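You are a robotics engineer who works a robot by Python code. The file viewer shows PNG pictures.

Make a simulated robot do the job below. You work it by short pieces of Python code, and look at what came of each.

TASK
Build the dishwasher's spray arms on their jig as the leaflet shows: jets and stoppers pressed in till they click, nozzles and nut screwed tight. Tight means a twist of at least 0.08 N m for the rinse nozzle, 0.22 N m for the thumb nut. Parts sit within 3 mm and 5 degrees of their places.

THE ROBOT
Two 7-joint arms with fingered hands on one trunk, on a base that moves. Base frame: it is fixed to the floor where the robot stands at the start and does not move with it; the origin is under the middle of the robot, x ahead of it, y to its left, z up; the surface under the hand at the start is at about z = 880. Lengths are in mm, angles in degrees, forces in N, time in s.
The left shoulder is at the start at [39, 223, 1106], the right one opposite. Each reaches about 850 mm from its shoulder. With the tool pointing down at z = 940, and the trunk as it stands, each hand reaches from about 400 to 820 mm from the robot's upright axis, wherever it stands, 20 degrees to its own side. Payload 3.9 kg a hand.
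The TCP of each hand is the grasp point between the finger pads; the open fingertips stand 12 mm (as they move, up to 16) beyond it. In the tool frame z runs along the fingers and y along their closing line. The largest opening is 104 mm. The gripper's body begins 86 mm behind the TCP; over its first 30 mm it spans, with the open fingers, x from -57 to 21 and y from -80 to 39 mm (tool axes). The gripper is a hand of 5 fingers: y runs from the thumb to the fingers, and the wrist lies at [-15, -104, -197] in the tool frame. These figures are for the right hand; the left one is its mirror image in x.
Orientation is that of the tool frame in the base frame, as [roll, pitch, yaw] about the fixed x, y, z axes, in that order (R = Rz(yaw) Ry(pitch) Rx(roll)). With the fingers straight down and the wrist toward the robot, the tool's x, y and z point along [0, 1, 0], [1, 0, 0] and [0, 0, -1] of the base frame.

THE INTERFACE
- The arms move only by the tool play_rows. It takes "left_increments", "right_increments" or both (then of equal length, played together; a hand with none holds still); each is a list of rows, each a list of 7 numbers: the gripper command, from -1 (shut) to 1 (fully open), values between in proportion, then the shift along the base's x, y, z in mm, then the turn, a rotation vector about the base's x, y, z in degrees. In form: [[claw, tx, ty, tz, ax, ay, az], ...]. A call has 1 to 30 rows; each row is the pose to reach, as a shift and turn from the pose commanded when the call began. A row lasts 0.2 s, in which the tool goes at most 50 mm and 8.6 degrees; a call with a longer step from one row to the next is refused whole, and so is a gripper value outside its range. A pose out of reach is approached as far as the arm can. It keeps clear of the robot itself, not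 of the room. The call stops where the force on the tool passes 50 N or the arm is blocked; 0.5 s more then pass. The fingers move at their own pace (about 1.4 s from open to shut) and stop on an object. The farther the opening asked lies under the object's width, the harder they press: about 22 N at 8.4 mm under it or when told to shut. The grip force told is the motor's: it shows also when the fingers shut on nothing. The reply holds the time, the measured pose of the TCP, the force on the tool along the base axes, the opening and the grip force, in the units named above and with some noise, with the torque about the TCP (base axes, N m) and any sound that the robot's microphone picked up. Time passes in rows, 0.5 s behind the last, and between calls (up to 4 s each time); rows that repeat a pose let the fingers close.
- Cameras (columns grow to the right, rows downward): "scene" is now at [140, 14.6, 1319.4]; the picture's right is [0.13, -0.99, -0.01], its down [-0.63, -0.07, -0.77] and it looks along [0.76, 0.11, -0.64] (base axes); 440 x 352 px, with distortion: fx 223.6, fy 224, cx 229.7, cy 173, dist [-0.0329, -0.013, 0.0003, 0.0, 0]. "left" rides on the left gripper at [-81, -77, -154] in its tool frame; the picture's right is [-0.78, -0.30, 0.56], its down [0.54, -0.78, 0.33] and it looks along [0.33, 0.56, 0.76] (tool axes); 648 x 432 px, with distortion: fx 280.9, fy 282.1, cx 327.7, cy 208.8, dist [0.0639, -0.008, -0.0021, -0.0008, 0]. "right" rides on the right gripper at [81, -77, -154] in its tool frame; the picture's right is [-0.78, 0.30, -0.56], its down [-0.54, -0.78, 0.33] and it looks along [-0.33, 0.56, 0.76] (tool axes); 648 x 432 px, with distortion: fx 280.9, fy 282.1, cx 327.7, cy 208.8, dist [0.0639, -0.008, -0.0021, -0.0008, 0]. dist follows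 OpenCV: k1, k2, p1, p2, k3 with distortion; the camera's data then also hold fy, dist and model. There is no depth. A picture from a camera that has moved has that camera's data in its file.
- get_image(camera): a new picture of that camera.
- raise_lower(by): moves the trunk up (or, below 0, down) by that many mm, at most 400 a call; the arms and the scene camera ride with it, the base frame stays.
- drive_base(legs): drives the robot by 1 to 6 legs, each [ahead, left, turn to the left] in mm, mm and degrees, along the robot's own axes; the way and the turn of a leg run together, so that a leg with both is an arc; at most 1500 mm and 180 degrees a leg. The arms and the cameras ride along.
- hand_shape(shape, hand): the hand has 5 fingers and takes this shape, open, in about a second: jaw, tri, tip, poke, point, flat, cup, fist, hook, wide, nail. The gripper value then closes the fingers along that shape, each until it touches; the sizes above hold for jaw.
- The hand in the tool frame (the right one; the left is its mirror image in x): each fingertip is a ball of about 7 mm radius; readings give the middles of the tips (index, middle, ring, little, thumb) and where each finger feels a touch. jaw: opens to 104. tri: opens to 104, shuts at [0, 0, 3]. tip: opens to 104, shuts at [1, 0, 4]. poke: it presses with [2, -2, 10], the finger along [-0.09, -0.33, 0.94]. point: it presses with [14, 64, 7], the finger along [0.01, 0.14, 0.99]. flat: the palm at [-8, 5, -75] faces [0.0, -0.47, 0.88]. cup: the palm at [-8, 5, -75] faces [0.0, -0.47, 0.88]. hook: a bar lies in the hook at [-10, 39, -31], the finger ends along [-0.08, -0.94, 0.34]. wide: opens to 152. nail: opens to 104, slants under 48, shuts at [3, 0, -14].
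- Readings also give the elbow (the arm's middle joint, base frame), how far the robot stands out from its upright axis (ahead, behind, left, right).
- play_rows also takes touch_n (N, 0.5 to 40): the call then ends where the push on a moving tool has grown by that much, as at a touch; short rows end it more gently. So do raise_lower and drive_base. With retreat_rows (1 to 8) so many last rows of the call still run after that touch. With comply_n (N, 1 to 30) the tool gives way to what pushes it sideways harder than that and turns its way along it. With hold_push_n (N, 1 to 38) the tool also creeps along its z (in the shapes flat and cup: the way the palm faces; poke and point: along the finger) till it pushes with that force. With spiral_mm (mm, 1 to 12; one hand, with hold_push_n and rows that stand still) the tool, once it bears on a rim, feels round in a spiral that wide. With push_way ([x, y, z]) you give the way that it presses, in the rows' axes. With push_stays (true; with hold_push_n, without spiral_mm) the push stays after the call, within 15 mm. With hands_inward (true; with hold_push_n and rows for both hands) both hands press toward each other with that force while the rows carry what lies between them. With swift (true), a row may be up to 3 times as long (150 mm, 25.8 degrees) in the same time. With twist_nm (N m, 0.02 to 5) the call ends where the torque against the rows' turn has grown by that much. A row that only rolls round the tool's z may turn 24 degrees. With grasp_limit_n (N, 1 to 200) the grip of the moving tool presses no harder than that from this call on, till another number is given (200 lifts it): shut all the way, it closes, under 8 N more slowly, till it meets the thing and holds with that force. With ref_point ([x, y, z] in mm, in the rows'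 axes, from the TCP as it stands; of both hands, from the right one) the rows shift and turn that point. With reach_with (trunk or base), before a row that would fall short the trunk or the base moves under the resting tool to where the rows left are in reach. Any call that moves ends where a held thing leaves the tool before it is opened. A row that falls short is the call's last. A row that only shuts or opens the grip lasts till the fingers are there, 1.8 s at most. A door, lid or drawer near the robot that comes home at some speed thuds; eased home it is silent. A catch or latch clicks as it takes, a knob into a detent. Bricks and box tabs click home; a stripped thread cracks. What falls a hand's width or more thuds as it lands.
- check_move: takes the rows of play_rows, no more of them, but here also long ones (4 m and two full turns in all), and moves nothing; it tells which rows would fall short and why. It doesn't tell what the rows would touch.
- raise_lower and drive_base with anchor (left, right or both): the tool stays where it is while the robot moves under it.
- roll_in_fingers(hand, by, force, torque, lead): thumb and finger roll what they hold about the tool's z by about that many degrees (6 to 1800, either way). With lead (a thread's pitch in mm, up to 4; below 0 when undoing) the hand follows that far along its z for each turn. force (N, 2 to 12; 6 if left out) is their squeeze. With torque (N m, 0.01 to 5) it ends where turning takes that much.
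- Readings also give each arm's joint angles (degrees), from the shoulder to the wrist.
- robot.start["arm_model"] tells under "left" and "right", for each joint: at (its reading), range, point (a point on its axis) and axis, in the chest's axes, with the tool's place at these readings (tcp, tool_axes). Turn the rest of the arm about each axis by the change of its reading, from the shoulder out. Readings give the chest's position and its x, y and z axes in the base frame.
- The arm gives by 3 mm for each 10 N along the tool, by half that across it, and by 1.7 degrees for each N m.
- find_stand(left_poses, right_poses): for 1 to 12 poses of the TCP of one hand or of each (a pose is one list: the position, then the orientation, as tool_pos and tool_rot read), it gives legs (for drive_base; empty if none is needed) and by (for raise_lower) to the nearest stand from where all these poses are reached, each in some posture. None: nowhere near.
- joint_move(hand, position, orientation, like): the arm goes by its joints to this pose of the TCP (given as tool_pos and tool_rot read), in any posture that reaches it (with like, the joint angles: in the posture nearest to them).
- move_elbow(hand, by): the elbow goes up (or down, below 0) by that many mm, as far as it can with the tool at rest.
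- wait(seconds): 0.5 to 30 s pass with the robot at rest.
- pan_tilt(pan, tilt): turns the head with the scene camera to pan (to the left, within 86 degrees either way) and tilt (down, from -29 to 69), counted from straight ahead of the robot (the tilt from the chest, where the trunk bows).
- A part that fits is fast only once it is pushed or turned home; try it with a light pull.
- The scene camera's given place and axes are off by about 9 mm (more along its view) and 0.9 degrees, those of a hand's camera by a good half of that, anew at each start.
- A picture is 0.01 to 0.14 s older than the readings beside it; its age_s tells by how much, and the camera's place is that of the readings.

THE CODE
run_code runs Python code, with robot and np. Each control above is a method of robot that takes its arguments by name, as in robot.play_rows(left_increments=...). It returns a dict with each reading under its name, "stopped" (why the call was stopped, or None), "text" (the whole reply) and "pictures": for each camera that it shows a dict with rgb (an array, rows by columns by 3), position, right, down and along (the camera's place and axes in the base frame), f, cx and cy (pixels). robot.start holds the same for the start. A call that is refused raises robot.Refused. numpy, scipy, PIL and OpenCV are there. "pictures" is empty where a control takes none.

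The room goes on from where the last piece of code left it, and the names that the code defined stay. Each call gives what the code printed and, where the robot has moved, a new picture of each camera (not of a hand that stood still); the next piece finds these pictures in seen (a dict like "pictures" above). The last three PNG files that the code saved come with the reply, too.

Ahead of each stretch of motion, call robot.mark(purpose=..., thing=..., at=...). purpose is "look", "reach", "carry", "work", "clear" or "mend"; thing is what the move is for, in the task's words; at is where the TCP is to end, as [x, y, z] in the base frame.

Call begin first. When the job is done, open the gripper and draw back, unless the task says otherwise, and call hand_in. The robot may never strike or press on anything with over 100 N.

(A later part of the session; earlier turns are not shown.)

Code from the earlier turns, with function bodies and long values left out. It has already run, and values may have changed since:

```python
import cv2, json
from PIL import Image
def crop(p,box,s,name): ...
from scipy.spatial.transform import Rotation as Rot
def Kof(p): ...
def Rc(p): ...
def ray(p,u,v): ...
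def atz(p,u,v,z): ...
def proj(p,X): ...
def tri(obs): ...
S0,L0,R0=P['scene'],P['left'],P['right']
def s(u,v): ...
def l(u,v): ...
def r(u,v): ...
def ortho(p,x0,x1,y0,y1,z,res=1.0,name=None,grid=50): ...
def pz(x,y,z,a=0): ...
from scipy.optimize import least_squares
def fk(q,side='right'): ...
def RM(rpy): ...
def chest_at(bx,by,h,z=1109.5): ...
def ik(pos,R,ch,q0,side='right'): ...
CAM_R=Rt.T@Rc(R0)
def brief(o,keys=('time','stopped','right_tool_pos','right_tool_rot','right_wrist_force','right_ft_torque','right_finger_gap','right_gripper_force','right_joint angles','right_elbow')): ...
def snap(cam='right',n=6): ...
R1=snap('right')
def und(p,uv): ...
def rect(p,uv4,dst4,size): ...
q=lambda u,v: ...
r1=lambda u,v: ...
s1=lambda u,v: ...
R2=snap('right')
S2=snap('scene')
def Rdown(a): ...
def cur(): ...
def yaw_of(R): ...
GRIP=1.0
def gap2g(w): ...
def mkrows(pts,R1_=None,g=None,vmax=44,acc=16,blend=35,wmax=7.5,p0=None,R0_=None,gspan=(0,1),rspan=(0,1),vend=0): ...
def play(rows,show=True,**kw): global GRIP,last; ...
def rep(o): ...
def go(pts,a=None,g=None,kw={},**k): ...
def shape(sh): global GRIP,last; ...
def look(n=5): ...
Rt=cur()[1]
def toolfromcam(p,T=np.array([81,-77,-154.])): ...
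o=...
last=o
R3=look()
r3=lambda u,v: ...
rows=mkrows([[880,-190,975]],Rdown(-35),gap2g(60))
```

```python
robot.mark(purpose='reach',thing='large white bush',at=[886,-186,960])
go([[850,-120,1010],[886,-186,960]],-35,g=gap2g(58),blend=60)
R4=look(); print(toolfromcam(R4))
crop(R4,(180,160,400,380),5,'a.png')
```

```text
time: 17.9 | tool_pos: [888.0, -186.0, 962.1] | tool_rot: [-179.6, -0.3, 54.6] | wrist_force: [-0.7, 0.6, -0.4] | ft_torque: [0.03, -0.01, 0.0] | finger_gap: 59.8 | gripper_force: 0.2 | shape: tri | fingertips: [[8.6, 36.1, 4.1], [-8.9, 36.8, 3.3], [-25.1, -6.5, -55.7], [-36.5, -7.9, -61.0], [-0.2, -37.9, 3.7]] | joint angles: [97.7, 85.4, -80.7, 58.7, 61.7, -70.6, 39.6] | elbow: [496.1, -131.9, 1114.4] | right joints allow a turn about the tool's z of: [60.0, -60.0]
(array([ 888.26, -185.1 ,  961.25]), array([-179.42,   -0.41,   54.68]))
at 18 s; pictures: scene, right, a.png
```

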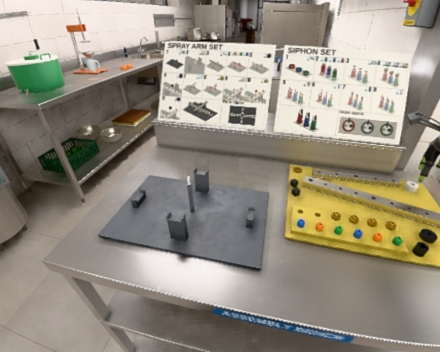

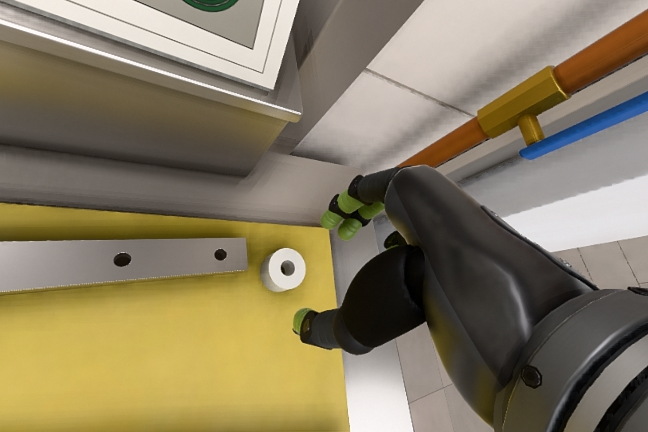

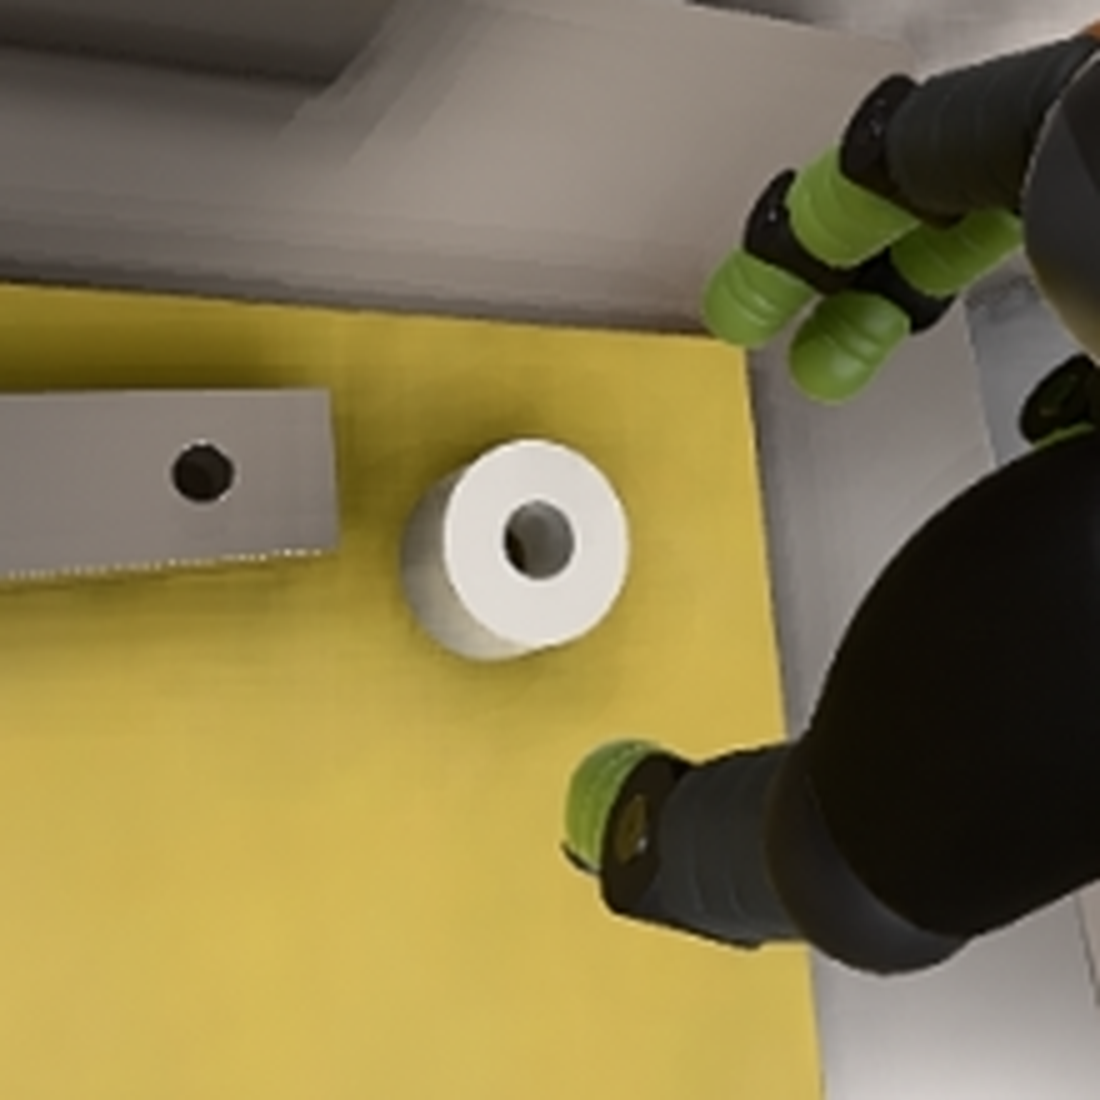

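```python
def blob(p,u,v,rad,dark=True,frac=0.5):
    g=cv2.cvtColor(p['rgb'],cv2.COLOR_RGB2GRAY).astype('f4'); s_=6
    for it in range(2):
        n=int(rad*1.7)+2
        U,V=np.meshgrid(np.arange(-n*s_,n*s_+1)/s_+u,np.arange(-n*s_,n*s_+1)/s_+v)
        w=cv2.remap(g,U.astype('f4'),V.astype('f4'),cv2.INTER_CUBIC)
        if not dark: w=255-w
        rr=np.hypot(U-u,V-v); bg=np.median(w[(rr>rad*1.3)&(rr<rad*1.7)]); fg=np.percentile(w[rr<rad*.7],50)
        m=((w<fg+(bg-fg)*frac)&(rr<rad*1.6)).astype('u1')
        nl,lab=cv2.connectedComponents(m); c=lab[rr<rad*.6]; c=c[c>0]
        if len(c)==0: return u,v
        mm=(lab==np.bincount(c).argmax()).astype('u1')
        cs,_=cv2.findContours(mm,cv2.RETR_EXTERNAL,cv2.CHAIN_APPROX_NONE); h=cv2.convexHull(cs[0]); M=cv2.moments(h)
        u,v=U[0,0]+M['m10']/M['m00']/s_,V[0,0]+M['m01']/M['m00']/s_
    return u,v
R0['tool']=(np.array(robot.start['right_tool_pos']),RM(robot.start['right_tool_rot']))
R1['tool']=(np.array([536.8,511.0,1178.1]),RM([-179.9,0.1,119.5]))
R2['tool']=(np.array([731.6,329.7,1119.5]),RM([-180.0,-0.3,110.1]))
V={'R0':R0,'R1':R1,'R2':R2,'R3':R3,'R4':R4}
def z0(u,v): return (130+u/4-.375,10+v/4-.375)
def z3(u,v): return (u/2-.25,v/2-.25)
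OBS=[]
def add(name,view,uv,rad=None,**k):
    if rad: uv=blob(V[view],uv[0],uv[1],rad,**k)
    OBS.append((name,view,np.array(uv,float)))
for nm,a,b,ra,rb in [('L0',(516,225),(408,381),3,7),('L1',(574,300),(473,438),2,4),('L2',(629,372),(531,491),2,4),('L3',(683,440),(587,541),2,4),('L4',(740,514),(644,593),2.7,5),
   ('S0',(619,229),(508,336),2,3.5),('S1',(702,305),(586,382),2,3),('S3',(860,452),(724,464),1.6,2.5),('H0',(278,321),(122,623),4,12),('H1',(367,397),(247,666),4,11)]:
    add(nm,'R0',z0(*a),ra); add(nm,'R3',z3(*b),rb)
add('S3','R4',(122,259.5),8); add('S4','R4',(220.3,254.3),6); add('S4','R0',z0(930,515),1.7)
add('H0','R1',(403,379),4); add('H1','R1',(415,404),4); add('H1','R2',(322.5,400.5),6)
add('jB','R0',z0(205,349),1.6); add('jB','R2',(277,409),2.5); add('jB','R1',(391.5,400),1.5)
add('jO','R0',z0(303,431),1.7); add('jO','R3',z3(138,823),5)
add('jG','R0',z0(396,508),1.7); add('jG','R3',z3(275,856),4.5)
add('bush','R0',z0(987,580),2.2); add('bush','R4',(287.3,267.6))
add('sp','R2',(100+305/14-.46,160+231/14-.46)); add('sp','R1',(180+658/4-.375,140+401/4-.375))
for k in ('R0','R1','R2','R3','R4'):
    im=cv2.resize(V[k]['rgb'],None,fx=3,fy=3,interpolation=cv2.INTER_CUBIC)
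    for n,vw,uv in OBS:
        if vw==k: cv2.circle(im,tuple(int(round((x+.5)*3-.5)) for x in uv),2,(255,0,0),-1)
    V[k]['dbg']=im
Image.fromarray(V['R0']['dbg'][:900,350:1300]).save('a.png'); Image.fromarray(V['R1']['dbg']).save('b.png')
for n in sorted(set(o[0] for o in OBS)): print(n,tri([(V[v],*uv) for nn,v,uv in OBS if nn==n]))
tp=np.array(R4['tips']); print(proj(R4,(R4['tool'][1]@tp.T).T+R4['tool'][0]))
```

```text
H0 (array([733.82, 186.71, 895.55]), [2.46, 1.71, 3.86])
H1 (array([728.57, 142.76, 895.31]), [2.5, 2.11, 3.72, 1.67])
L0 (array([867.48, 138.55, 905.14]), [0.63, 0.63])
L1 (array([852.39,  96.8 , 904.99]), [0.82, 0.82])
L2 (array([837.01,  55.85, 905.2 ]), [0.78, 0.78])
L3 (array([822.29,  14.53, 904.71]), [0.77, 0.77])
L4 (array([805.43, -30.11, 905.08]), [0.7, 0.7])
S0 (array([927.34,  99.89, 899.32]), [0.79, 0.79])
S1 (array([924.03,  42.24, 899.34]), [0.86, 0.86])
S3 (array([914.91, -79.14, 902.14]), [1.79, 0.77, 1.1])
S4 (array([ 910.88, -136.31,  903.03]), [2.36, 2.36])
bush (array([ 893.79, -187.45,  905.69]), [2.96, 2.96])
jB (array([686.78, 193.85, 904.11]), [0.95, 1.95, 2.1])
jG (array([670.61, 103.71, 913.12]), [0.33, 0.33])
jO (array([677.52, 148.52, 911.04]), [0.45, 0.45])
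sp (array([ 705.72,  480.49, 1001.09]), [0.91, 0.91])
[[331.1  213.7 ]
 [349.79 224.93]
 [421.17 275.29]
 [444.06 286.49]
 [306.69 319.37]]
at 18 s; pictures: a.png, b.png
```

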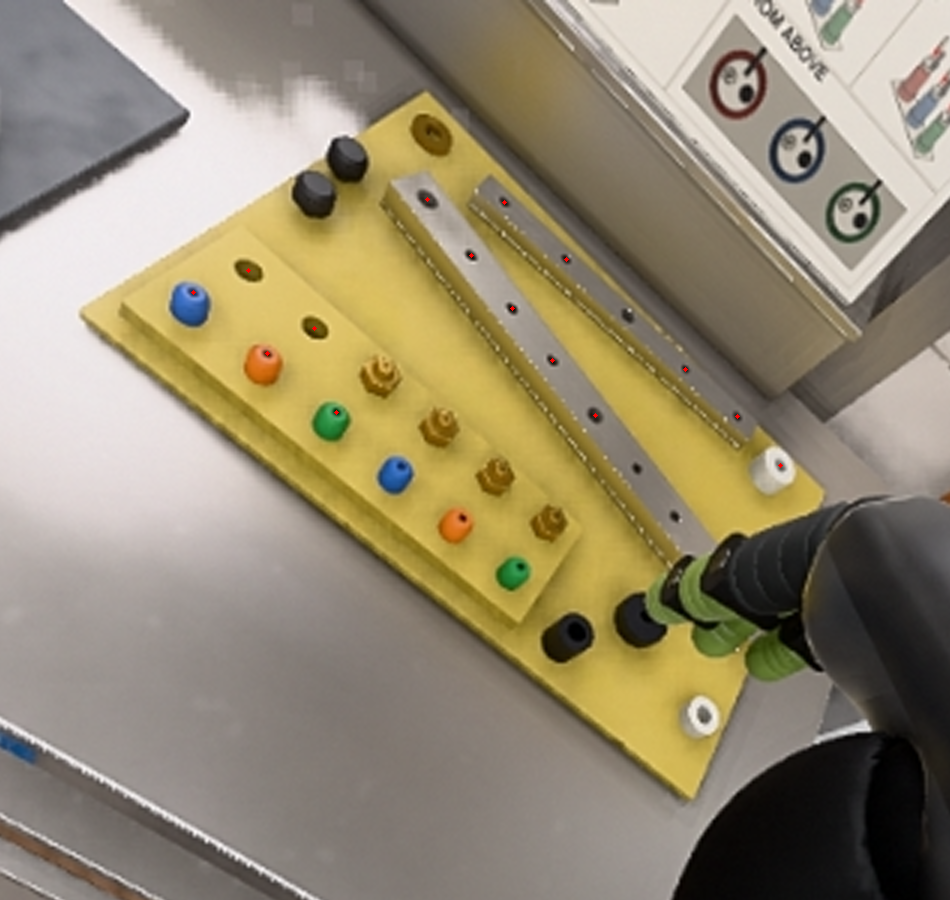

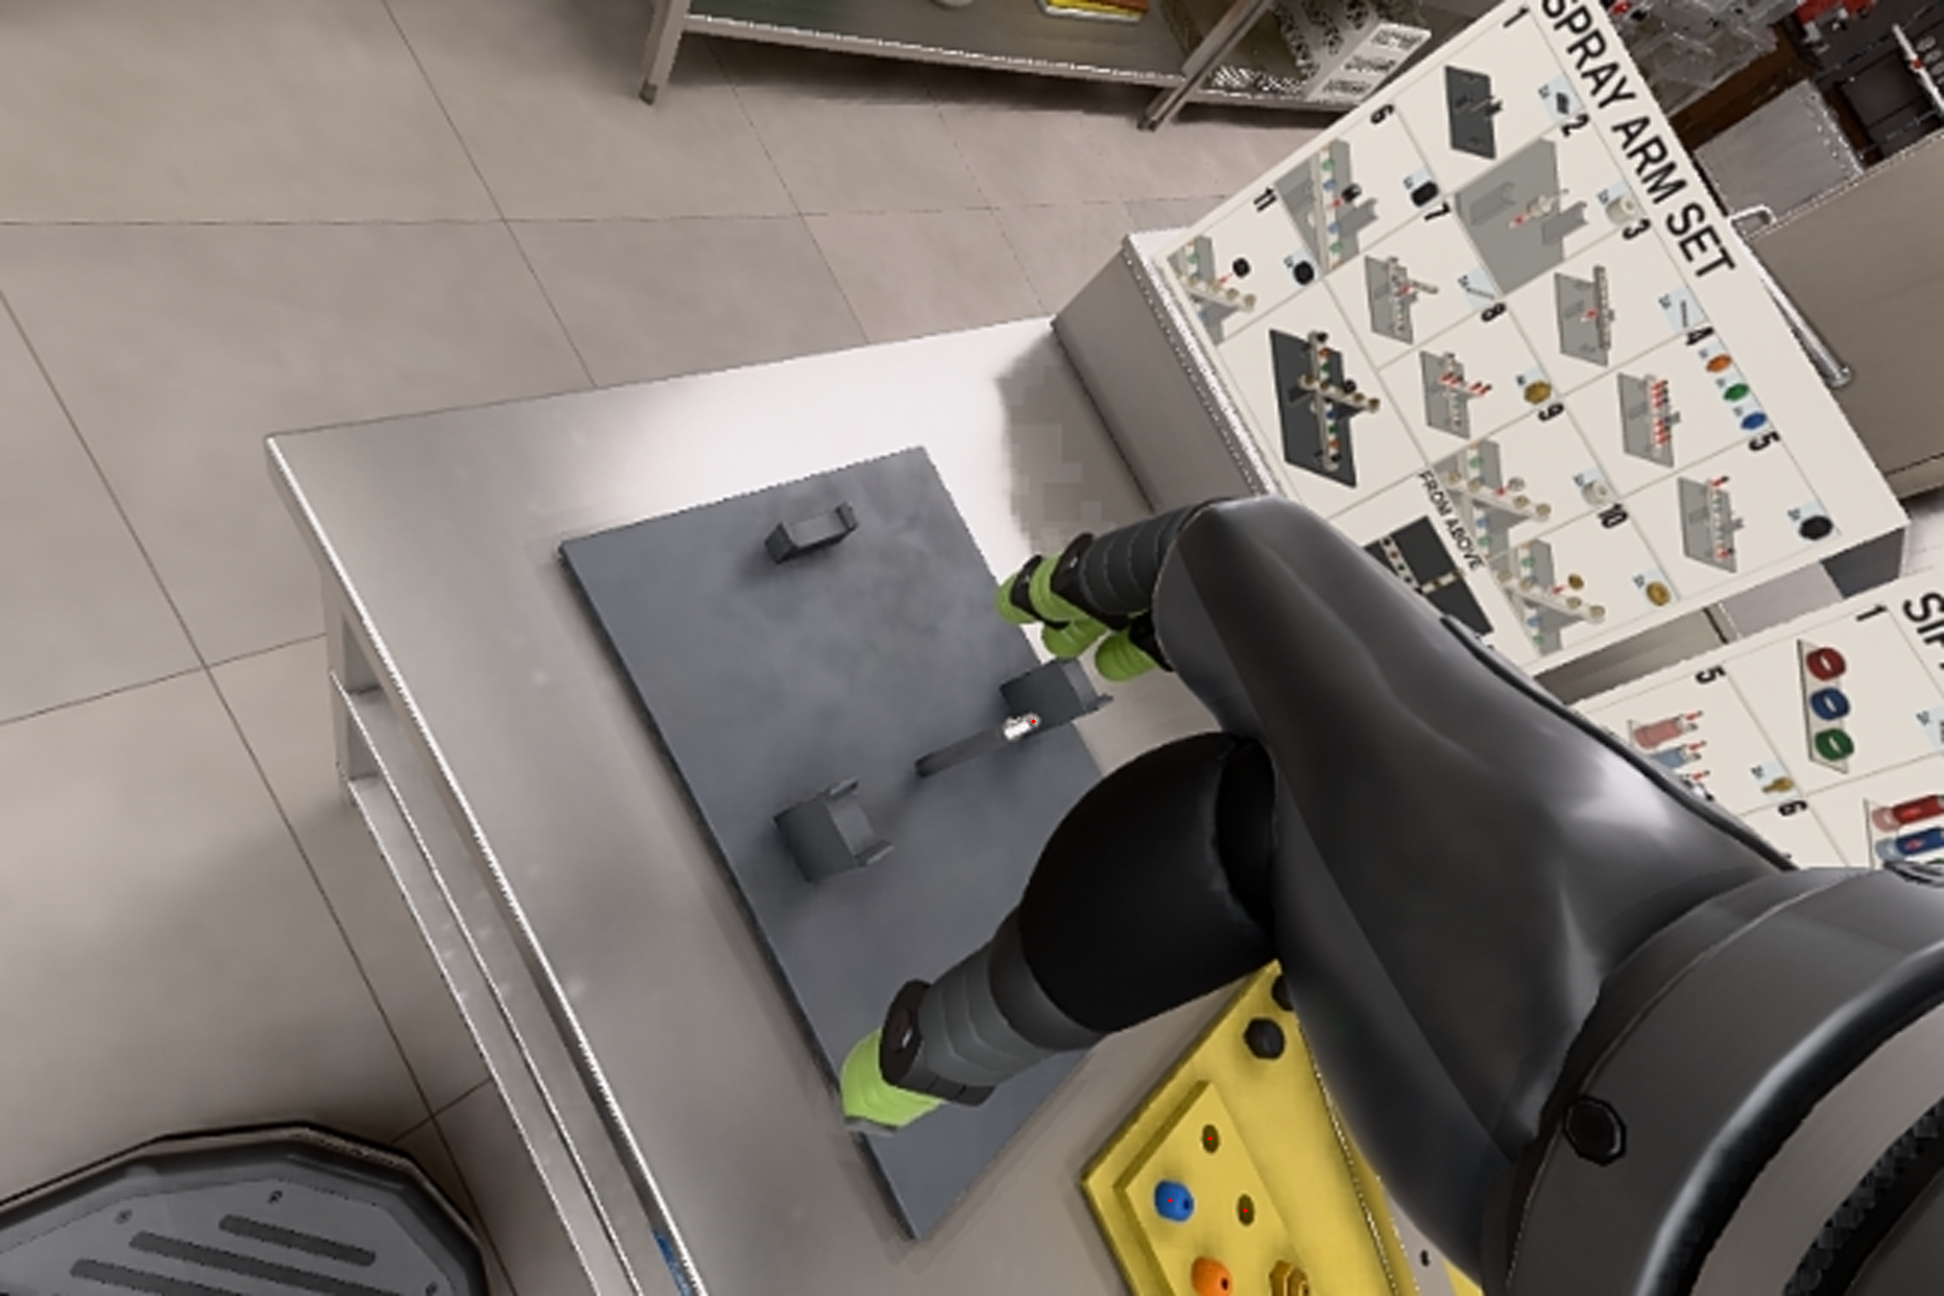

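```python
OBS=[o for o in OBS if not(o[0]=='jB' and o[1]=='R1')]; add('jB','R1',(395,401.2))
def planewarp(p,O,ex,ey,w,h,res=1.0):
    U,Vv=np.meshgrid(np.arange(w)*res,np.arange(h)*res)
    pts=O+U[...,None]*ex+Vv[...,None]*ey
    Xc=(pts.reshape(-1,3)-p['position'])@Rc(p)
    xn=Xc[:,0]/Xc[:,2]; yn=Xc[:,1]/Xc[:,2]; r2=xn*xn+yn*yn
    k1,k2,p1,p2,k3=p['dist']; f=1+k1*r2+k2*r2*r2
    u=(xn*f+2*p1*xn*yn+p2*(r2+2*xn*xn))*p['f']+p['cx']; v=(yn*f+p1*(r2+2*yn*yn)+2*p2*xn*yn)*p['fy']+p['cy']
    u[(Xc[:,2]<=0)|(r2>2.6)]=-10
    return cv2.remap(p['rgb'],u.reshape(U.shape).astype('f4'),v.reshape(U.shape).astype('f4'),cv2.INTER_CUBIC)
a1=lambda u,v:(R1,370+u/5-.4,v/5-.4); a2=lambda u,v:(R2,300+u/7-.43,v/7-.43)
A,_=tri([a1(914,987),a2(1337,655)]);print(A,_)
B,_=tri([a1(528,860),a2(627,513)]);print(B,_)
C,_=tri([a1(408,810),a2(401,452)]);print(C,_)
D,_=tri([a1(1175,878),(R2,558,46)]);print(D,_)
n=np.linalg.svd(np.array([A,B,C,D])-np.mean([A,B,C,D],0))[2][2]; print(n)
ex=np.cross(n,[0,0,1]); ex/=np.linalg.norm(ex); ex*=-np.sign(ex[1]); ey=np.cross(n,ex); ey*=-np.sign(ey[2]); print(ex,ey)
O=B-ex*330-ey*240
Wp={k:planewarp(V[k],O,ex,ey,1000,360) for k in ('R0','R1','R2','R3')}
Image.fromarray(np.vstack(list(Wp.values()))).save('a.png')
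crop(R4,(310,185,370,250),16,'b.png')
```

```text
[1129.53  305.06 1139.7 ] [2.67, 2.67]
[1085.19  427.03 1057.5 ] [2.04, 2.04]
[1076.57  472.04 1027.95] [2.37, 2.37]
[1182.01  299.78 1215.56] [1.97, 1.97]
[-0.81  0.13  0.58]
[-0.15 -0.99  0.  ] [-0.57  0.09 -0.82]
at 18 s; pictures: a.png, b.png
```

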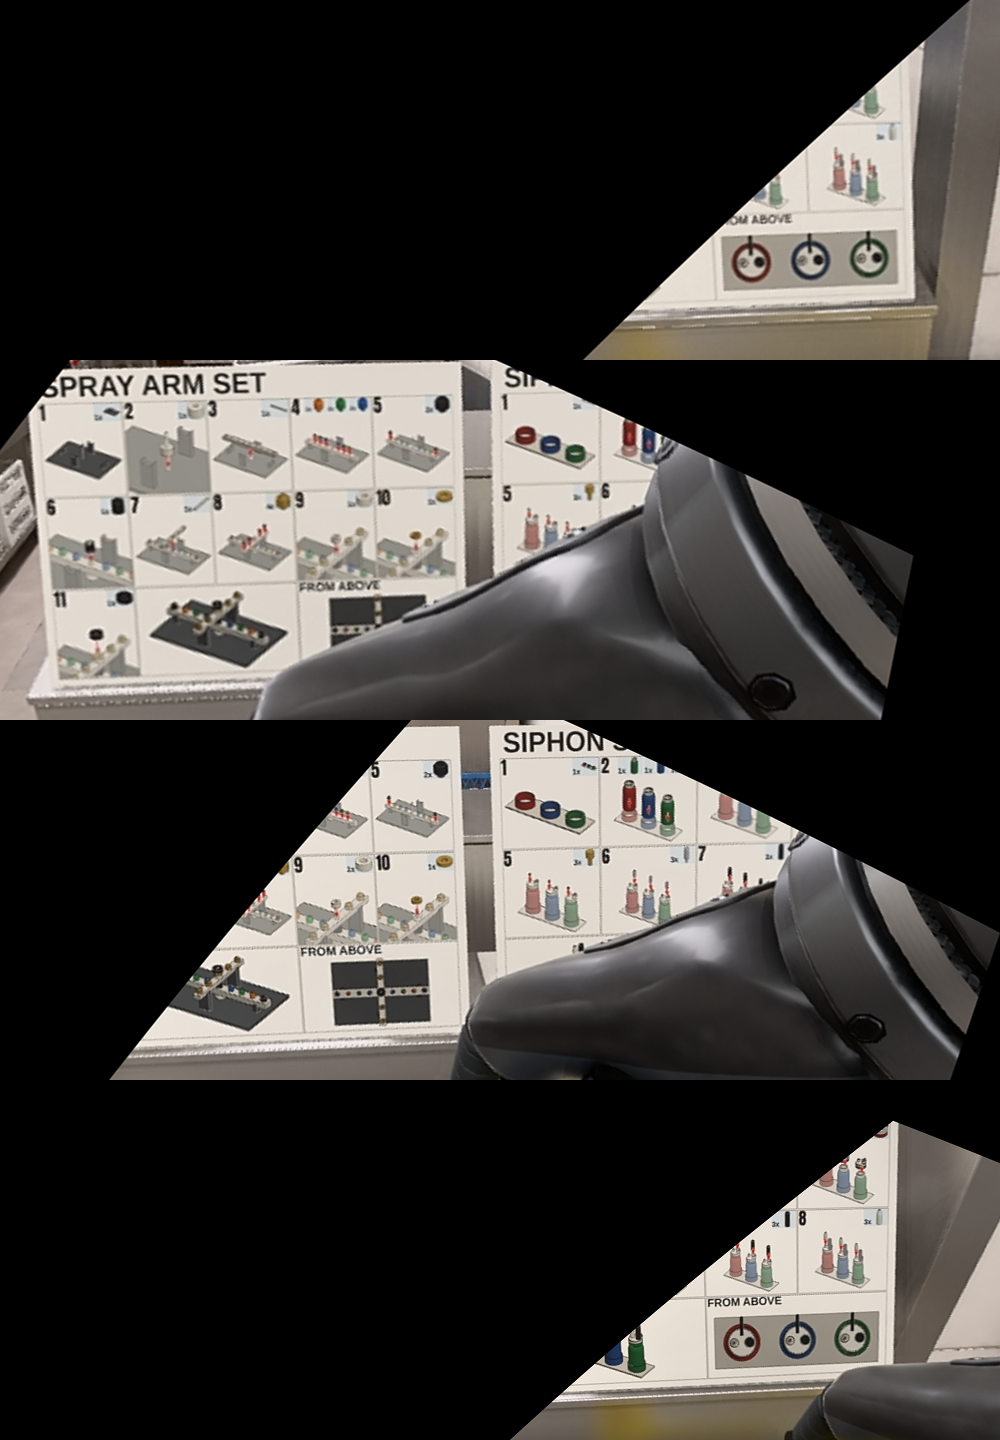

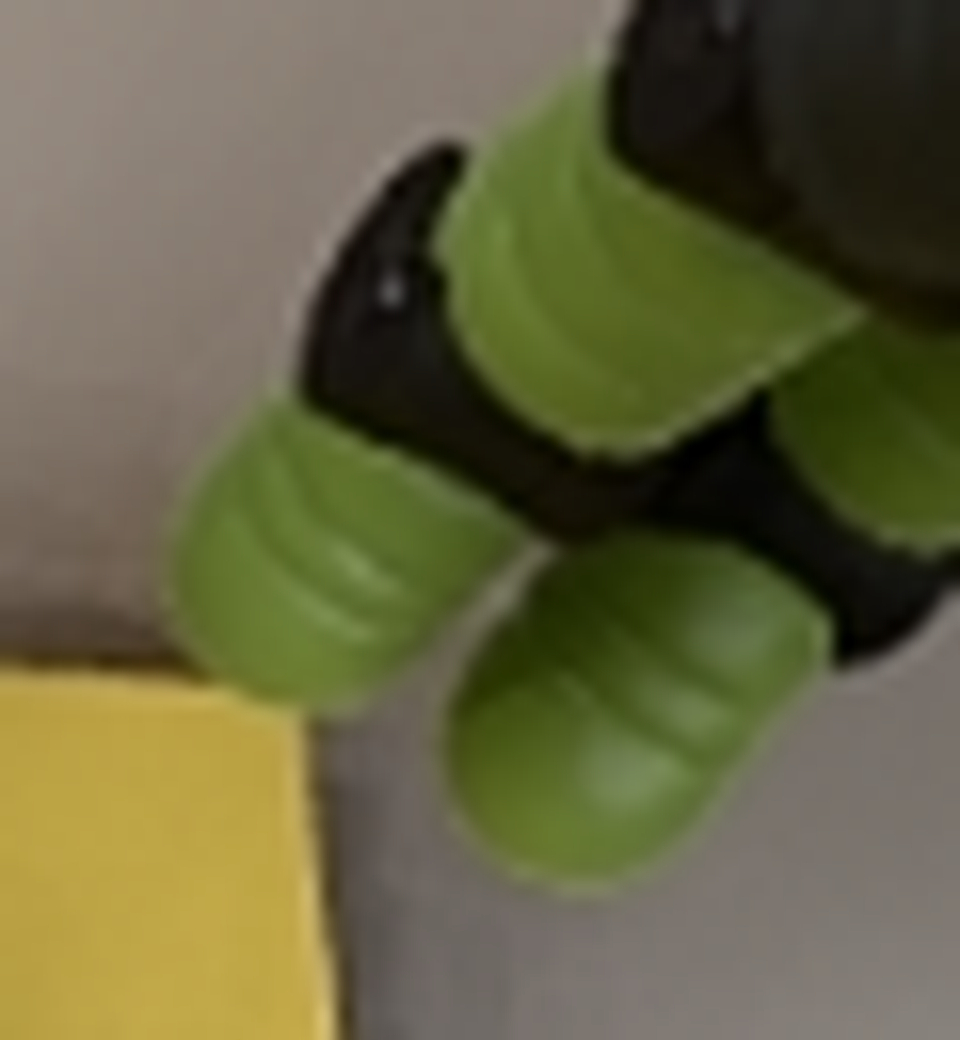

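```python
sift=cv2.SIFT_create()
def matchplane(ka,kb,O,ex,ey,Wa,Wb,tag,maxn=25,res=1.0,maxd=45):
    ga,gb=[cv2.cvtColor(w,cv2.COLOR_RGB2GRAY) for w in (Wa,Wb)]
    ma,mb=[cv2.erode((g>0).astype('u1'),np.ones((15,15))) for g in (ga,gb)]
    k1,d1=sift.detectAndCompute(ga,ma);k2,d2=sift.detectAndCompute(gb,mb)
    ms=[m for m,n_ in cv2.BFMatcher().knnMatch(d1,d2,k=2) if m.distance<.75*n_.distance]
    pa=np.array([k1[m.queryIdx].pt for m in ms]);pb=np.array([k2[m.trainIdx].pt for m in ms])
    ok=np.linalg.norm(pa-pb,axis=1)<maxd;pa,pb=pa[ok],pb[ok]
    H,inl=cv2.findHomography(pa,pb,cv2.RANSAC,1.5); pa=pa[inl[:,0]>0]
    pb=cv2.perspectiveTransform(pa[:,None],H)[:,0]
    idx=np.linspace(0,len(pa)-1,min(maxn,len(pa))).astype(int); print(ka,kb,len(pa))
    for i in idx:
        for k,pt in ((ka,pa[i]),(kb,pb[i])): OBS.append((f'{tag}{i}',k,proj(V[k],O+pt[0]*res*ex+pt[1]*res*ey)[0]))
matchplane('R1','R2',O,ex,ey,Wp['R1'],Wp['R2'],'la',14); matchplane('R0','R3',O,ex,ey,Wp['R0'],Wp['R3'],'lb',10)
NOM_T=np.array([81,-77,-154.])
_u,_s,_v=np.linalg.svd(np.mean([V[k]['tool'][1].T@Rc(V[k]) for k in V],0)); NOM_R=_u@_v
NOM_T=np.mean([V[k]['tool'][1].T@(V[k]['position']-V[k]['tool'][0]) for k in V],0); print(NOM_T)
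def pj(Xc,p=R0):
    xn=Xc[...,0]/Xc[...,2]; yn=Xc[...,1]/Xc[...,2]; r2=xn*xn+yn*yn
    k1,k2,p1,p2,k3=p['dist']; f=1+k1*r2+k2*r2*r2
    return np.stack([(xn*f+2*p1*xn*yn+p2*(r2+2*xn*xn))*p['f']+p['cx'],(yn*f+p1*(r2+2*yn*yn)+2*p2*xn*yn)*p['fy']+p['cy']],-1)
TIPS=[(np.array([8.6,36.1,4.1]),np.array([328.9,220.1])),(np.array([-8.9,36.8,3.3]),np.array([346.2,231.4]))]
def basepose(p,src):
    if src=='cam':
        u_,s_,v_=np.linalg.svd(Rc(p)); return np.array(p['position']),u_@v_
    t,R=p['tool']; return t+R@NOM_T,R@NOM_R
def BA(src='cam',sp=0.3,sr=0.05,tipw=1.0,verbose=True,extra=None):
    names=sorted(set(o[0] for o in OBS)); names=[n for n in names if sum(o[0]==n for o in OBS)>1]
    ob=[o for o in OBS if o[0] in names]; views=sorted(set(o[1] for o in ob))
    ni=np.array([names.index(o[0]) for o in ob]); vi=np.array([views.index(o[1]) for o in ob]); uv=np.array([o[2] for o in ob])
    X0=np.array([tri([(V[v],*w) for nn,v,w in ob if nn==n])[0] for n in names])
    bp=[basepose(V[v],src) for v in views]; BT=np.array([b[0] for b in bp]); BR=np.array([b[1] for b in bp]); nv=len(views)
    def unpack(x): return x[:6],x[6:6+6*nv].reshape(-1,6),x[6+6*nv:].reshape(-1,3)
    def f(x):
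        he,d,X=unpack(x); dR=Rot.from_rotvec(he[3:],degrees=True).as_matrix()
        T_=BT+BR@he[:3]+d[:,:3]; R_=Rot.from_rotvec(d[:,3:],degrees=True).as_matrix()@BR@dR
        Xc=np.einsum('nij,ni->nj',R_[vi],X[ni]-T_[vi]); res=[(pj(Xc)-uv).ravel()/0.3,(d[:,:3]/sp).ravel(),(d[:,3:]/sr).ravel(),he[:3]/4,he[3:]/0.5]
        for tp,w in TIPS: res.append((pj((tp-NOM_T-NOM_R@he[:3])@(NOM_R@dR))-w)*tipw)
        if extra: res.append(np.array(extra(dict(zip(names,X)))))
        return np.concatenate(res)
    o=least_squares(f,np.r_[np.zeros(6+6*nv),X0.ravel()],loss='soft_l1',f_scale=2.0); he,d,X=unpack(o.x)
    rr=o.fun[:2*len(ob)].reshape(-1,2)*.3
    if verbose:
        cov=np.linalg.inv(o.jac.T@o.jac)
        print(src,'cost',round(o.cost,1),'rms px',np.sqrt((rr**2).mean()).round(3),'he',he,'sd',np.sqrt(np.diag(cov)[:6])); 
        for v,dd in zip(views,d): print('  ',v,dd)
        k0=2*len(ob)+6*nv+6; print('  tips',o.fun[k0:k0+2*len(TIPS)]/tipw)
        print('  worst',[(ob[i][0],ob[i][1],rr[i].round(1).tolist()) for i in np.argsort(-np.linalg.norm(rr,axis=1))[:4]])
    return he,dict(zip(names,X)),dict(zip(views,d))
for src in ('cam','tool'):
    for tw in (0.01,1):
        he,X,d=BA(src,tipw=tw)
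        print({k:X[k].round(1).tolist() for k in ('bush','sp','L0','L4','S0','S4','H0')})
```

```text
R1 R2 148
R0 R3 37
[  80.88  -77.56 -154.53]
cam cost 8.0 rms px 0.056 he [ 0.24 -3.24  0.5  -0.07 -0.65  0.24] sd [2.63 2.21 3.22 0.11 0.12 0.1 ]
   R0 [ 0.   -0.07 -0.03  0.01  0.01 -0.01]
   R1 [-0.04  0.03 -0.05  0.03  0.03 -0.01]
   R2 [ 0.02 -0.19  0.09 -0.06 -0.02  0.  ]
   R3 [ 0.12  0.53 -0.03  0.04 -0.02  0.02]
   R4 [-0.1  -0.17  0.02 -0.02  0.01 -0.  ]
  tips [ 3.55 -3.13  5.03 -3.41]
  worst [('jG', 'R0', [0.3, 0.1]), ('lb0', 'R0', [0.2, -0.1]), ('jB', 'R0', [-0.2, 0.1]), ('bush', 'R0', [-0.1, -0.1])]
{'bush': [897.9, -185.8, 898.5], 'sp': [706.3, 485.7, 996.8], 'L0': [871.4, 144.3, 901.0], 'L4': [807.7, -25.3, 901.2], 'S0': [931.8, 105.3, 894.4], 'S4': [916.1, -134.4, 894.6], 'H0': [734.3, 192.6, 891.6]}
cam cost 9.4 rms px 0.056 he [ 3.09 -5.89 -3.18 -0.1  -0.61  0.23] sd [0.7  0.64 2.11 0.11 0.1  0.08]
   R0 [-0.02 -0.06 -0.02  0.01  0.01 -0.01]
   R1 [-0.05  0.03 -0.07  0.03  0.04 -0.01]
   R2 [ 0.03 -0.22  0.13 -0.07 -0.02  0.  ]
   R3 [ 0.13  0.44 -0.05  0.04 -0.02  0.02]
   R4 [-0.09 -0.12  0.02 -0.01  0.01 -0.  ]
  tips [-0.49  0.13  0.76 -0.42]
  worst [('jG', 'R0', [0.3, 0.1]), ('jB', 'R0', [-0.2, 0.1]), ('lb0', 'R0', [0.2, -0.1]), ('jB', 'R2', [0.2, 0.0])]
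{'bush': [898.7, -186.0, 903.9], 'sp': [707.1, 486.1, 1001.9], 'L0': [872.3, 144.1, 906.1], 'L4': [808.5, -25.5, 906.6], 'S0': [932.7, 105.1, 899.6], 'S4': [916.9, -134.6, 900.0], 'H0': [735.2, 192.6, 896.7]}
tool cost 8.5 rms px 0.061 he [-3.88 -3.   -1.06  0.19 -0.37  0.35] sd [2.81 2.18 3.34 0.11 0.12 0.1 ]
   R0 [-0.08 -0.02  0.03 -0.03 -0.01  0.02]
   R1 [ 0.15  0.   -0.04 -0.01  0.01  0.03]
   R2 [-0.41 -0.01  0.07  0.01  0.03 -0.04]
   R3 [ 0.49  0.01 -0.04  0.02 -0.05 -0.01]
   R4 [-0.11  0.02 -0.02  0.    0.01  0.  ]
  tips [ 7.68 -2.25  8.91 -2.63]
  worst [('S3', 'R3', [-0.0, -0.3]), ('jB', 'R1', [0.2, -0.2]), ('H1', 'R2', [-0.2, 0.2]), ('S3', 'R0', [0.1, 0.2])]
{'bush': [898.1, -182.6, 899.3], 'sp': [705.7, 488.4, 996.9], 'L0': [870.1, 147.9, 902.5], 'L4': [807.2, -21.4, 901.8], 'S0': [930.5, 109.0, 896.2], 'S4': [916.4, -131.3, 895.4], 'H0': [734.0, 196.1, 891.6]}
tool cost 11.3 rms px 0.06 he [ 2.03 -5.29 -7.16  0.15 -0.38  0.4 ] sd [0.7  0.65 2.15 0.11 0.1  0.08]
   R0 [-0.09  0.05  0.04 -0.02 -0.01  0.04]
   R1 [ 0.14 -0.02 -0.02 -0.01  0.01  0.02]
   R2 [-0.48 -0.02  0.06  0.    0.04 -0.05]
   R3 [ 0.56 -0.04 -0.07  0.02 -0.05 -0.01]
   R4 [-0.09  0.03 -0.02  0.    0.01  0.  ]
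  tips [-0.14  0.38  0.77 -0.39]
  worst [('H1', 'R2', [-0.2, 0.2]), ('jB', 'R1', [0.2, -0.2]), ('S3', 'R3', [0.0, -0.2]), ('S3', 'R0', [0.1, 0.2])]
{'bush': [897.3, -183.7, 908.2], 'sp': [706.1, 487.1, 1005.6], 'L0': [870.0, 146.6, 911.3], 'L4': [806.9, -22.6, 910.5], 'S0': [930.3, 107.7, 904.9], 'S4': [915.7, -132.4, 904.2], 'H0': [734.0, 194.9, 900.3]}
at 18 s; pictures: none, as the robot has not moved
```

```python
HE,XW,DV=BA('cam',verbose=False)
def cor(p):
    t,R=basepose(p,'cam'); dR=Rot.from_rotvec(HE[3:],degrees=True).as_matrix(); R2_=R@dR
    q=dict(p); q['position']=t+R@HE[:3]; q['right'],q['down'],q['along']=R2_.T
    q['TR']=R@NOM_R.T; q['T']=t-q['TR']@NOM_T
    return q
def circ(c,r,n=72,R=np.eye(3)):
    t=np.linspace(0,2*np.pi,n,endpoint=False); return np.array(c)+(np.stack([np.cos(t),np.sin(t),0*t],1)*r)@R.T
def show(p,center,half=40,s_=10,name='a.png',curves=(),pts=(),gain=1.0,gamma=1.0):
    u,v=proj(p,center)[0] if len(center)==3 else center; hw,hh=(half,half) if np.isscalar(half) else half
    x0,y0=int(u-hw),int(v-hh)
    im=np.array(Image.fromarray(p['rgb']).crop((x0,y0,x0+2*hw,y0+2*hh)).resize((2*hw*s_,2*hh*s_),Image.BICUBIC))
    if gain!=1 or gamma!=1: im=np.clip(255*gain*(im/255.)**gamma,0,255).astype('u1')
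    tf=lambda X:((proj(p,X)-[x0,y0]+.5)*s_-.5)
    for c in curves:
        for w in tf(c): cv2.circle(im,(int(round(w[0])),int(round(w[1]))),1,(255,0,0),-1)
    for X in pts:
        w=tf(X)[0]; cv2.drawMarker(im,(int(round(w[0])),int(round(w[1]))),(0,255,255),0,12,1)
    if name: Image.fromarray(im).save(name)
    return im
def sample(p,X,ch=None):
    uv=pj((np.array(X).reshape(-1,3)-p['position'])@Rc(p),p).astype('f4')
    img=p['rgb'].astype('f4')
    return cv2.remap(img,uv[None,:,0],uv[None,:,1],cv2.INTER_CUBIC)[0].reshape(np.shape(X)[:-1]+(3,))
def fitcirc(p,c,r,w=1.5,sign=0,arc=None,fixr=False,it=3,n=72,R=np.eye(3),vec=None):
    c=np.array(c,float); t=np.linspace(0,2*np.pi,n,endpoint=False) if arc is None else np.radians(np.linspace(arc[0],arc[1],n))
    D2=np.stack([np.cos(t),np.sin(t)],1); D=np.c_[D2,0*t]@R.T
    for k in range(it):
        ds=np.arange(-w-.3,w+.31,.1); X=c+(r+ds)[None,:,None]*D[:,None,:]
        I=sample(p,X); G=I[:,6:]-I[:,:-6]
        g=np.linalg.norm(G,axis=-1) if (sign==0 and vec is None) else (G@np.array(vec,float) if vec is not None else sign*G.mean(-1))
        j=g.argmax(1); e=r+ds[3:-3][j]; wt=np.sqrt(np.clip(g.max(1),0,None)/max(np.median(g.max(1)),1e-6)).clip(0,1.2)*((j>0)&(j<g.shape[1]-1))
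        Pp=D2*e[:,None]
        o=least_squares(lambda x:wt*(np.linalg.norm(Pp-x[:2],axis=1)-(r if fixr else x[2])),[0,0,r],loss='cauchy',f_scale=.15)
        c=c+R@np.r_[o.x[:2],0]; r=r if fixr else o.x[2]; w=max(w*.7,.8)
    return c,round(float(r),2),round(float(np.median(np.abs(o.fun))),3)
c4=cor(R4); print(c4['T'],R4['tool'][0])
c,ro,e=fitcirc(c4,XW['bush'],16,2,sign=-1); print(c,ro,e); c2,ri,e=fitcirc(c4,c,6.3,1.5,sign=1); print(c2,ri,e)
show(c4,c,36,14,'a.png',[circ(c,ro),circ(c2,ri),circ(c-[0,0,20],ro)])
```

```text
[ 888.98 -185.68  960.98] [ 888.  -186.   962.1]
[ 898.85 -185.84  903.94] 17.04 0.066
[ 898.84 -185.87  903.94] 6.44 0.082
at 18 s; pictures: a.png
```

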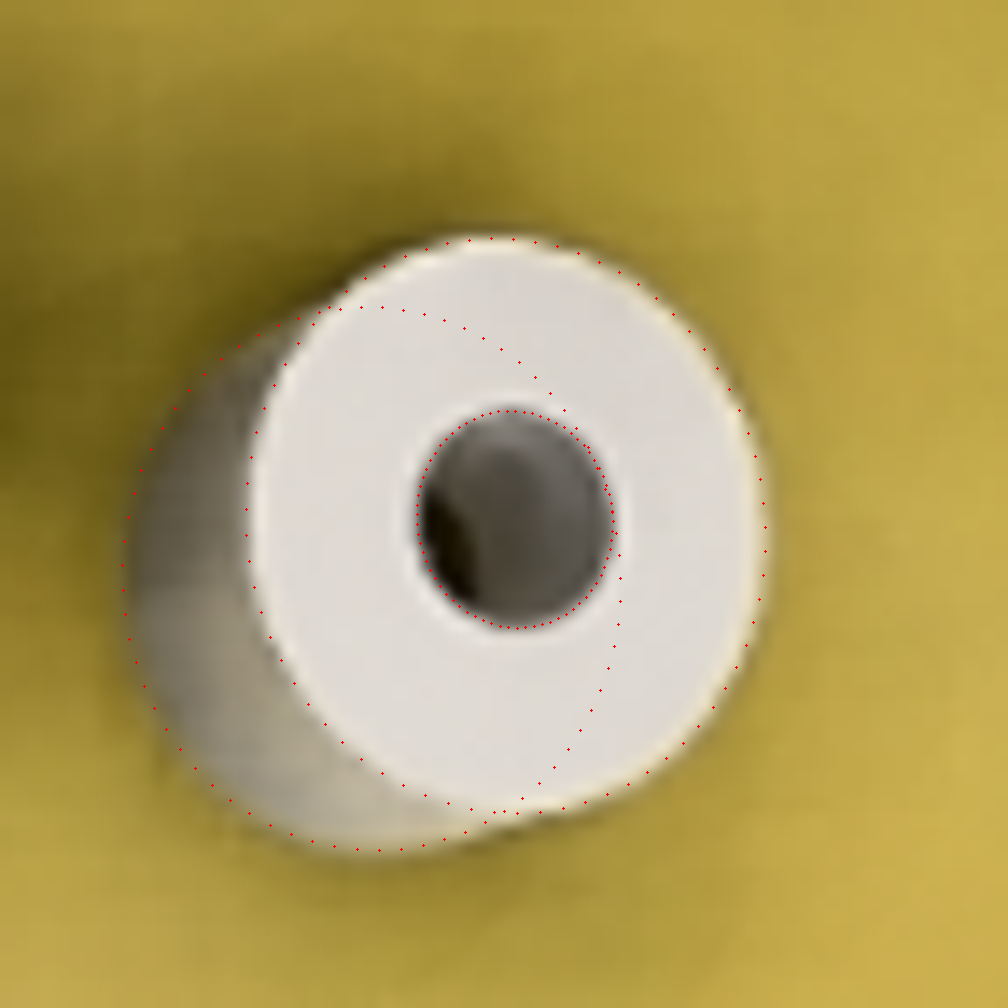

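```python
def cur():
    q=cor(robot.get_image(camera='right')['pictures']['right']); return q['T'],q['TR']
def look(n=5):
    p=snap('right',n); p['tool']=(np.array(last['right_tool_pos'],float),RM(last['right_tool_rot'])); p['tips']=last['right_fingertips']; return p
def where():
    t,R=cur(); print('TCP(cam)',t,Rot.from_matrix(R).as_euler('xyz',degrees=True)); return t,R
def grip(g=-1,n=1,**kw): return play([[g,0,0,0,0,0,0]]*n,**kw)
go([[898.8,-185.8,935],[898.8,-185.8,900]],-35,vmax=22,acc=9,blend=15); where()
G1=look(3); print(fitcirc(cor(G1),XW['bush'],6.44,1.5,sign=1))
```

```text
time: 19.4 | tool_pos: [897.1, -185.4, 901.4] | tool_rot: [179.9, 0.0, 54.7] | wrist_force: [0.6, -0.8, 2.8] | ft_torque: [-0.01, 0.04, 0.01] | finger_gap: 59.0 | gripper_force: 0.1 | shape: tri | fingertips: [[8.6, 36.1, 4.1], [-8.9, 36.8, 3.3], [-25.1, -6.5, -55.7], [-36.5, -7.9, -61.0], [-0.2, -37.9, 3.7]] | touch: [-, [-13.1, 36.5, 12.0], -, -, [3.7, -41.9, 11.9]] | joint angles: [89.3, 84.2, -84.0, 56.5, 65.0, -60.7, 43.8] | elbow: [500.0, -127.2, 1103.7] | right joints allow a turn about the tool's z of: [60.0, -50.0]
TCP(cam) [ 897.95 -186.1   901.05] [179.83  -0.1   54.62]
(array([ 898.87, -186.05,  903.94]), 5.69, 0.044)
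at 19 s; pictures: scene, right
```

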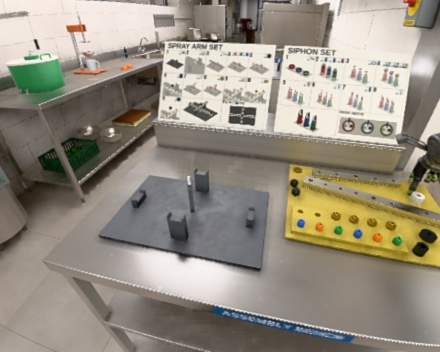

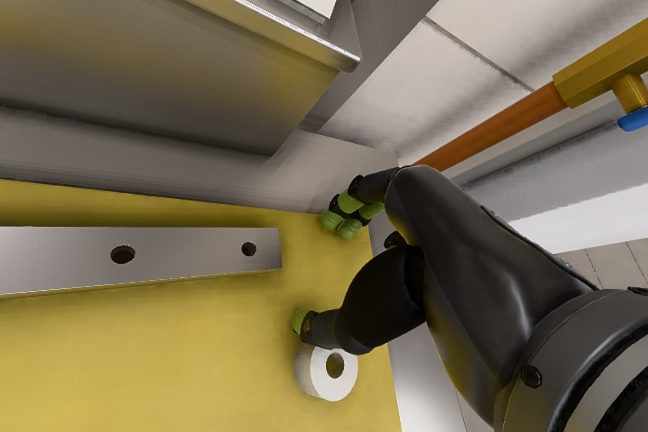

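```python
print(last['text'])
g1=cor(G1)
for z in (904,909): 
    X=atz(g1,335,366,z); print(X,g1['TR'].T@(X-g1['T']))
crop(G1,(250,170,420,420),5,'a.png')
crop(seen['scene'],(360,120,440,270),8,'b.png')
print(np.array(mkrows([[898.8,-185.8,935],[898.8,-185.8,900]],Rdown(-35),vmax=22,acc=9,blend=15,p0=c4['T'],R0_=c4['TR'])))
```

```text
time: 19.4
left_tool_pos: [317.4, 779.7, 1273.7]
left_tool_rot: [-180.0, 0.1, 119.5]
left_wrist_force: [0.2, 0.2, -0.1]
left_ft_torque: [-0.02, 0.02, -0.04]
left_finger_gap: 103.7
left_gripper_force: 0.1
left_shape: jaw
left_fingertips: [[-5.9, 57.8, 3.0], [10.8, 58.8, 4.3], [27.3, 60.1, -0.1], [43.1, 56.4, -19.1], [0.2, -58.9, 1.6]]
left_joint angles: [6.4, 126.2, 42.2, 96.5, 118.3, -86.8, 29.3]
left_elbow: [-41.2, 749.2, 1311.3]
right_tool_pos: [897.1, -185.4, 901.4]
right_tool_rot: [179.9, 0.0, 54.7]
right_wrist_force: [0.6, -0.8, 2.8]
right_ft_torque: [-0.01, 0.04, 0.01]
right_finger_gap: 59.0
right_gripper_force: 0.1
right_shape: tri
right_fingertips: [[8.6, 36.1, 4.1], [-8.9, 36.8, 3.3], [-25.1, -6.5, -55.7], [-36.5, -7.9, -61.0], [-0.2, -37.9, 3.7]]
right_touch: [-, [-13.1, 36.5, 12.0], -, -, [3.7, -41.9, 11.9]]
right_joint angles: [89.3, 84.2, -84.0, 56.5, 65.0, -60.7, 43.8]
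right_elbow: [500.0, -127.2, 1103.7]
right joints allow a turn about the tool's z of: [60.0, -50.0]
trunk travel left (down, up): [-226.0, 165.0]
robot x, y, heading: [155.7, 305.0, 29.2]
stands out: [452.0, 405.0, 557.0, 864.0]
chest position: [150.1, 303.7, 1111.0]
chest axes: [[0.8665, 0.4894, -0.0979], [-0.4917, 0.8707, 0.0008], [0.0856, 0.0475, 0.9952]]
head pan, tilt: [-22.0, 29.9]
[ 841.37 -176.34  904.  ] [-24.79 -51.77  -3.15]
[ 842.76 -173.15  909.  ] [-21.38 -52.47  -8.14]
[[  0.12   2.94  -0.04  -7.79  -0.07  -0.02   0.04]
 [  0.12   7.98  -0.1  -23.64  -0.21  -0.07   0.12]
 [  0.12   9.82  -0.12 -42.25  -0.38  -0.13   0.21]
 [  0.12   9.82  -0.12 -54.74  -0.48  -0.16   0.27]
 [  0.12   9.82  -0.12 -60.98  -0.54  -0.18   0.3 ]]
at 19 s; pictures: a.png, b.png
```

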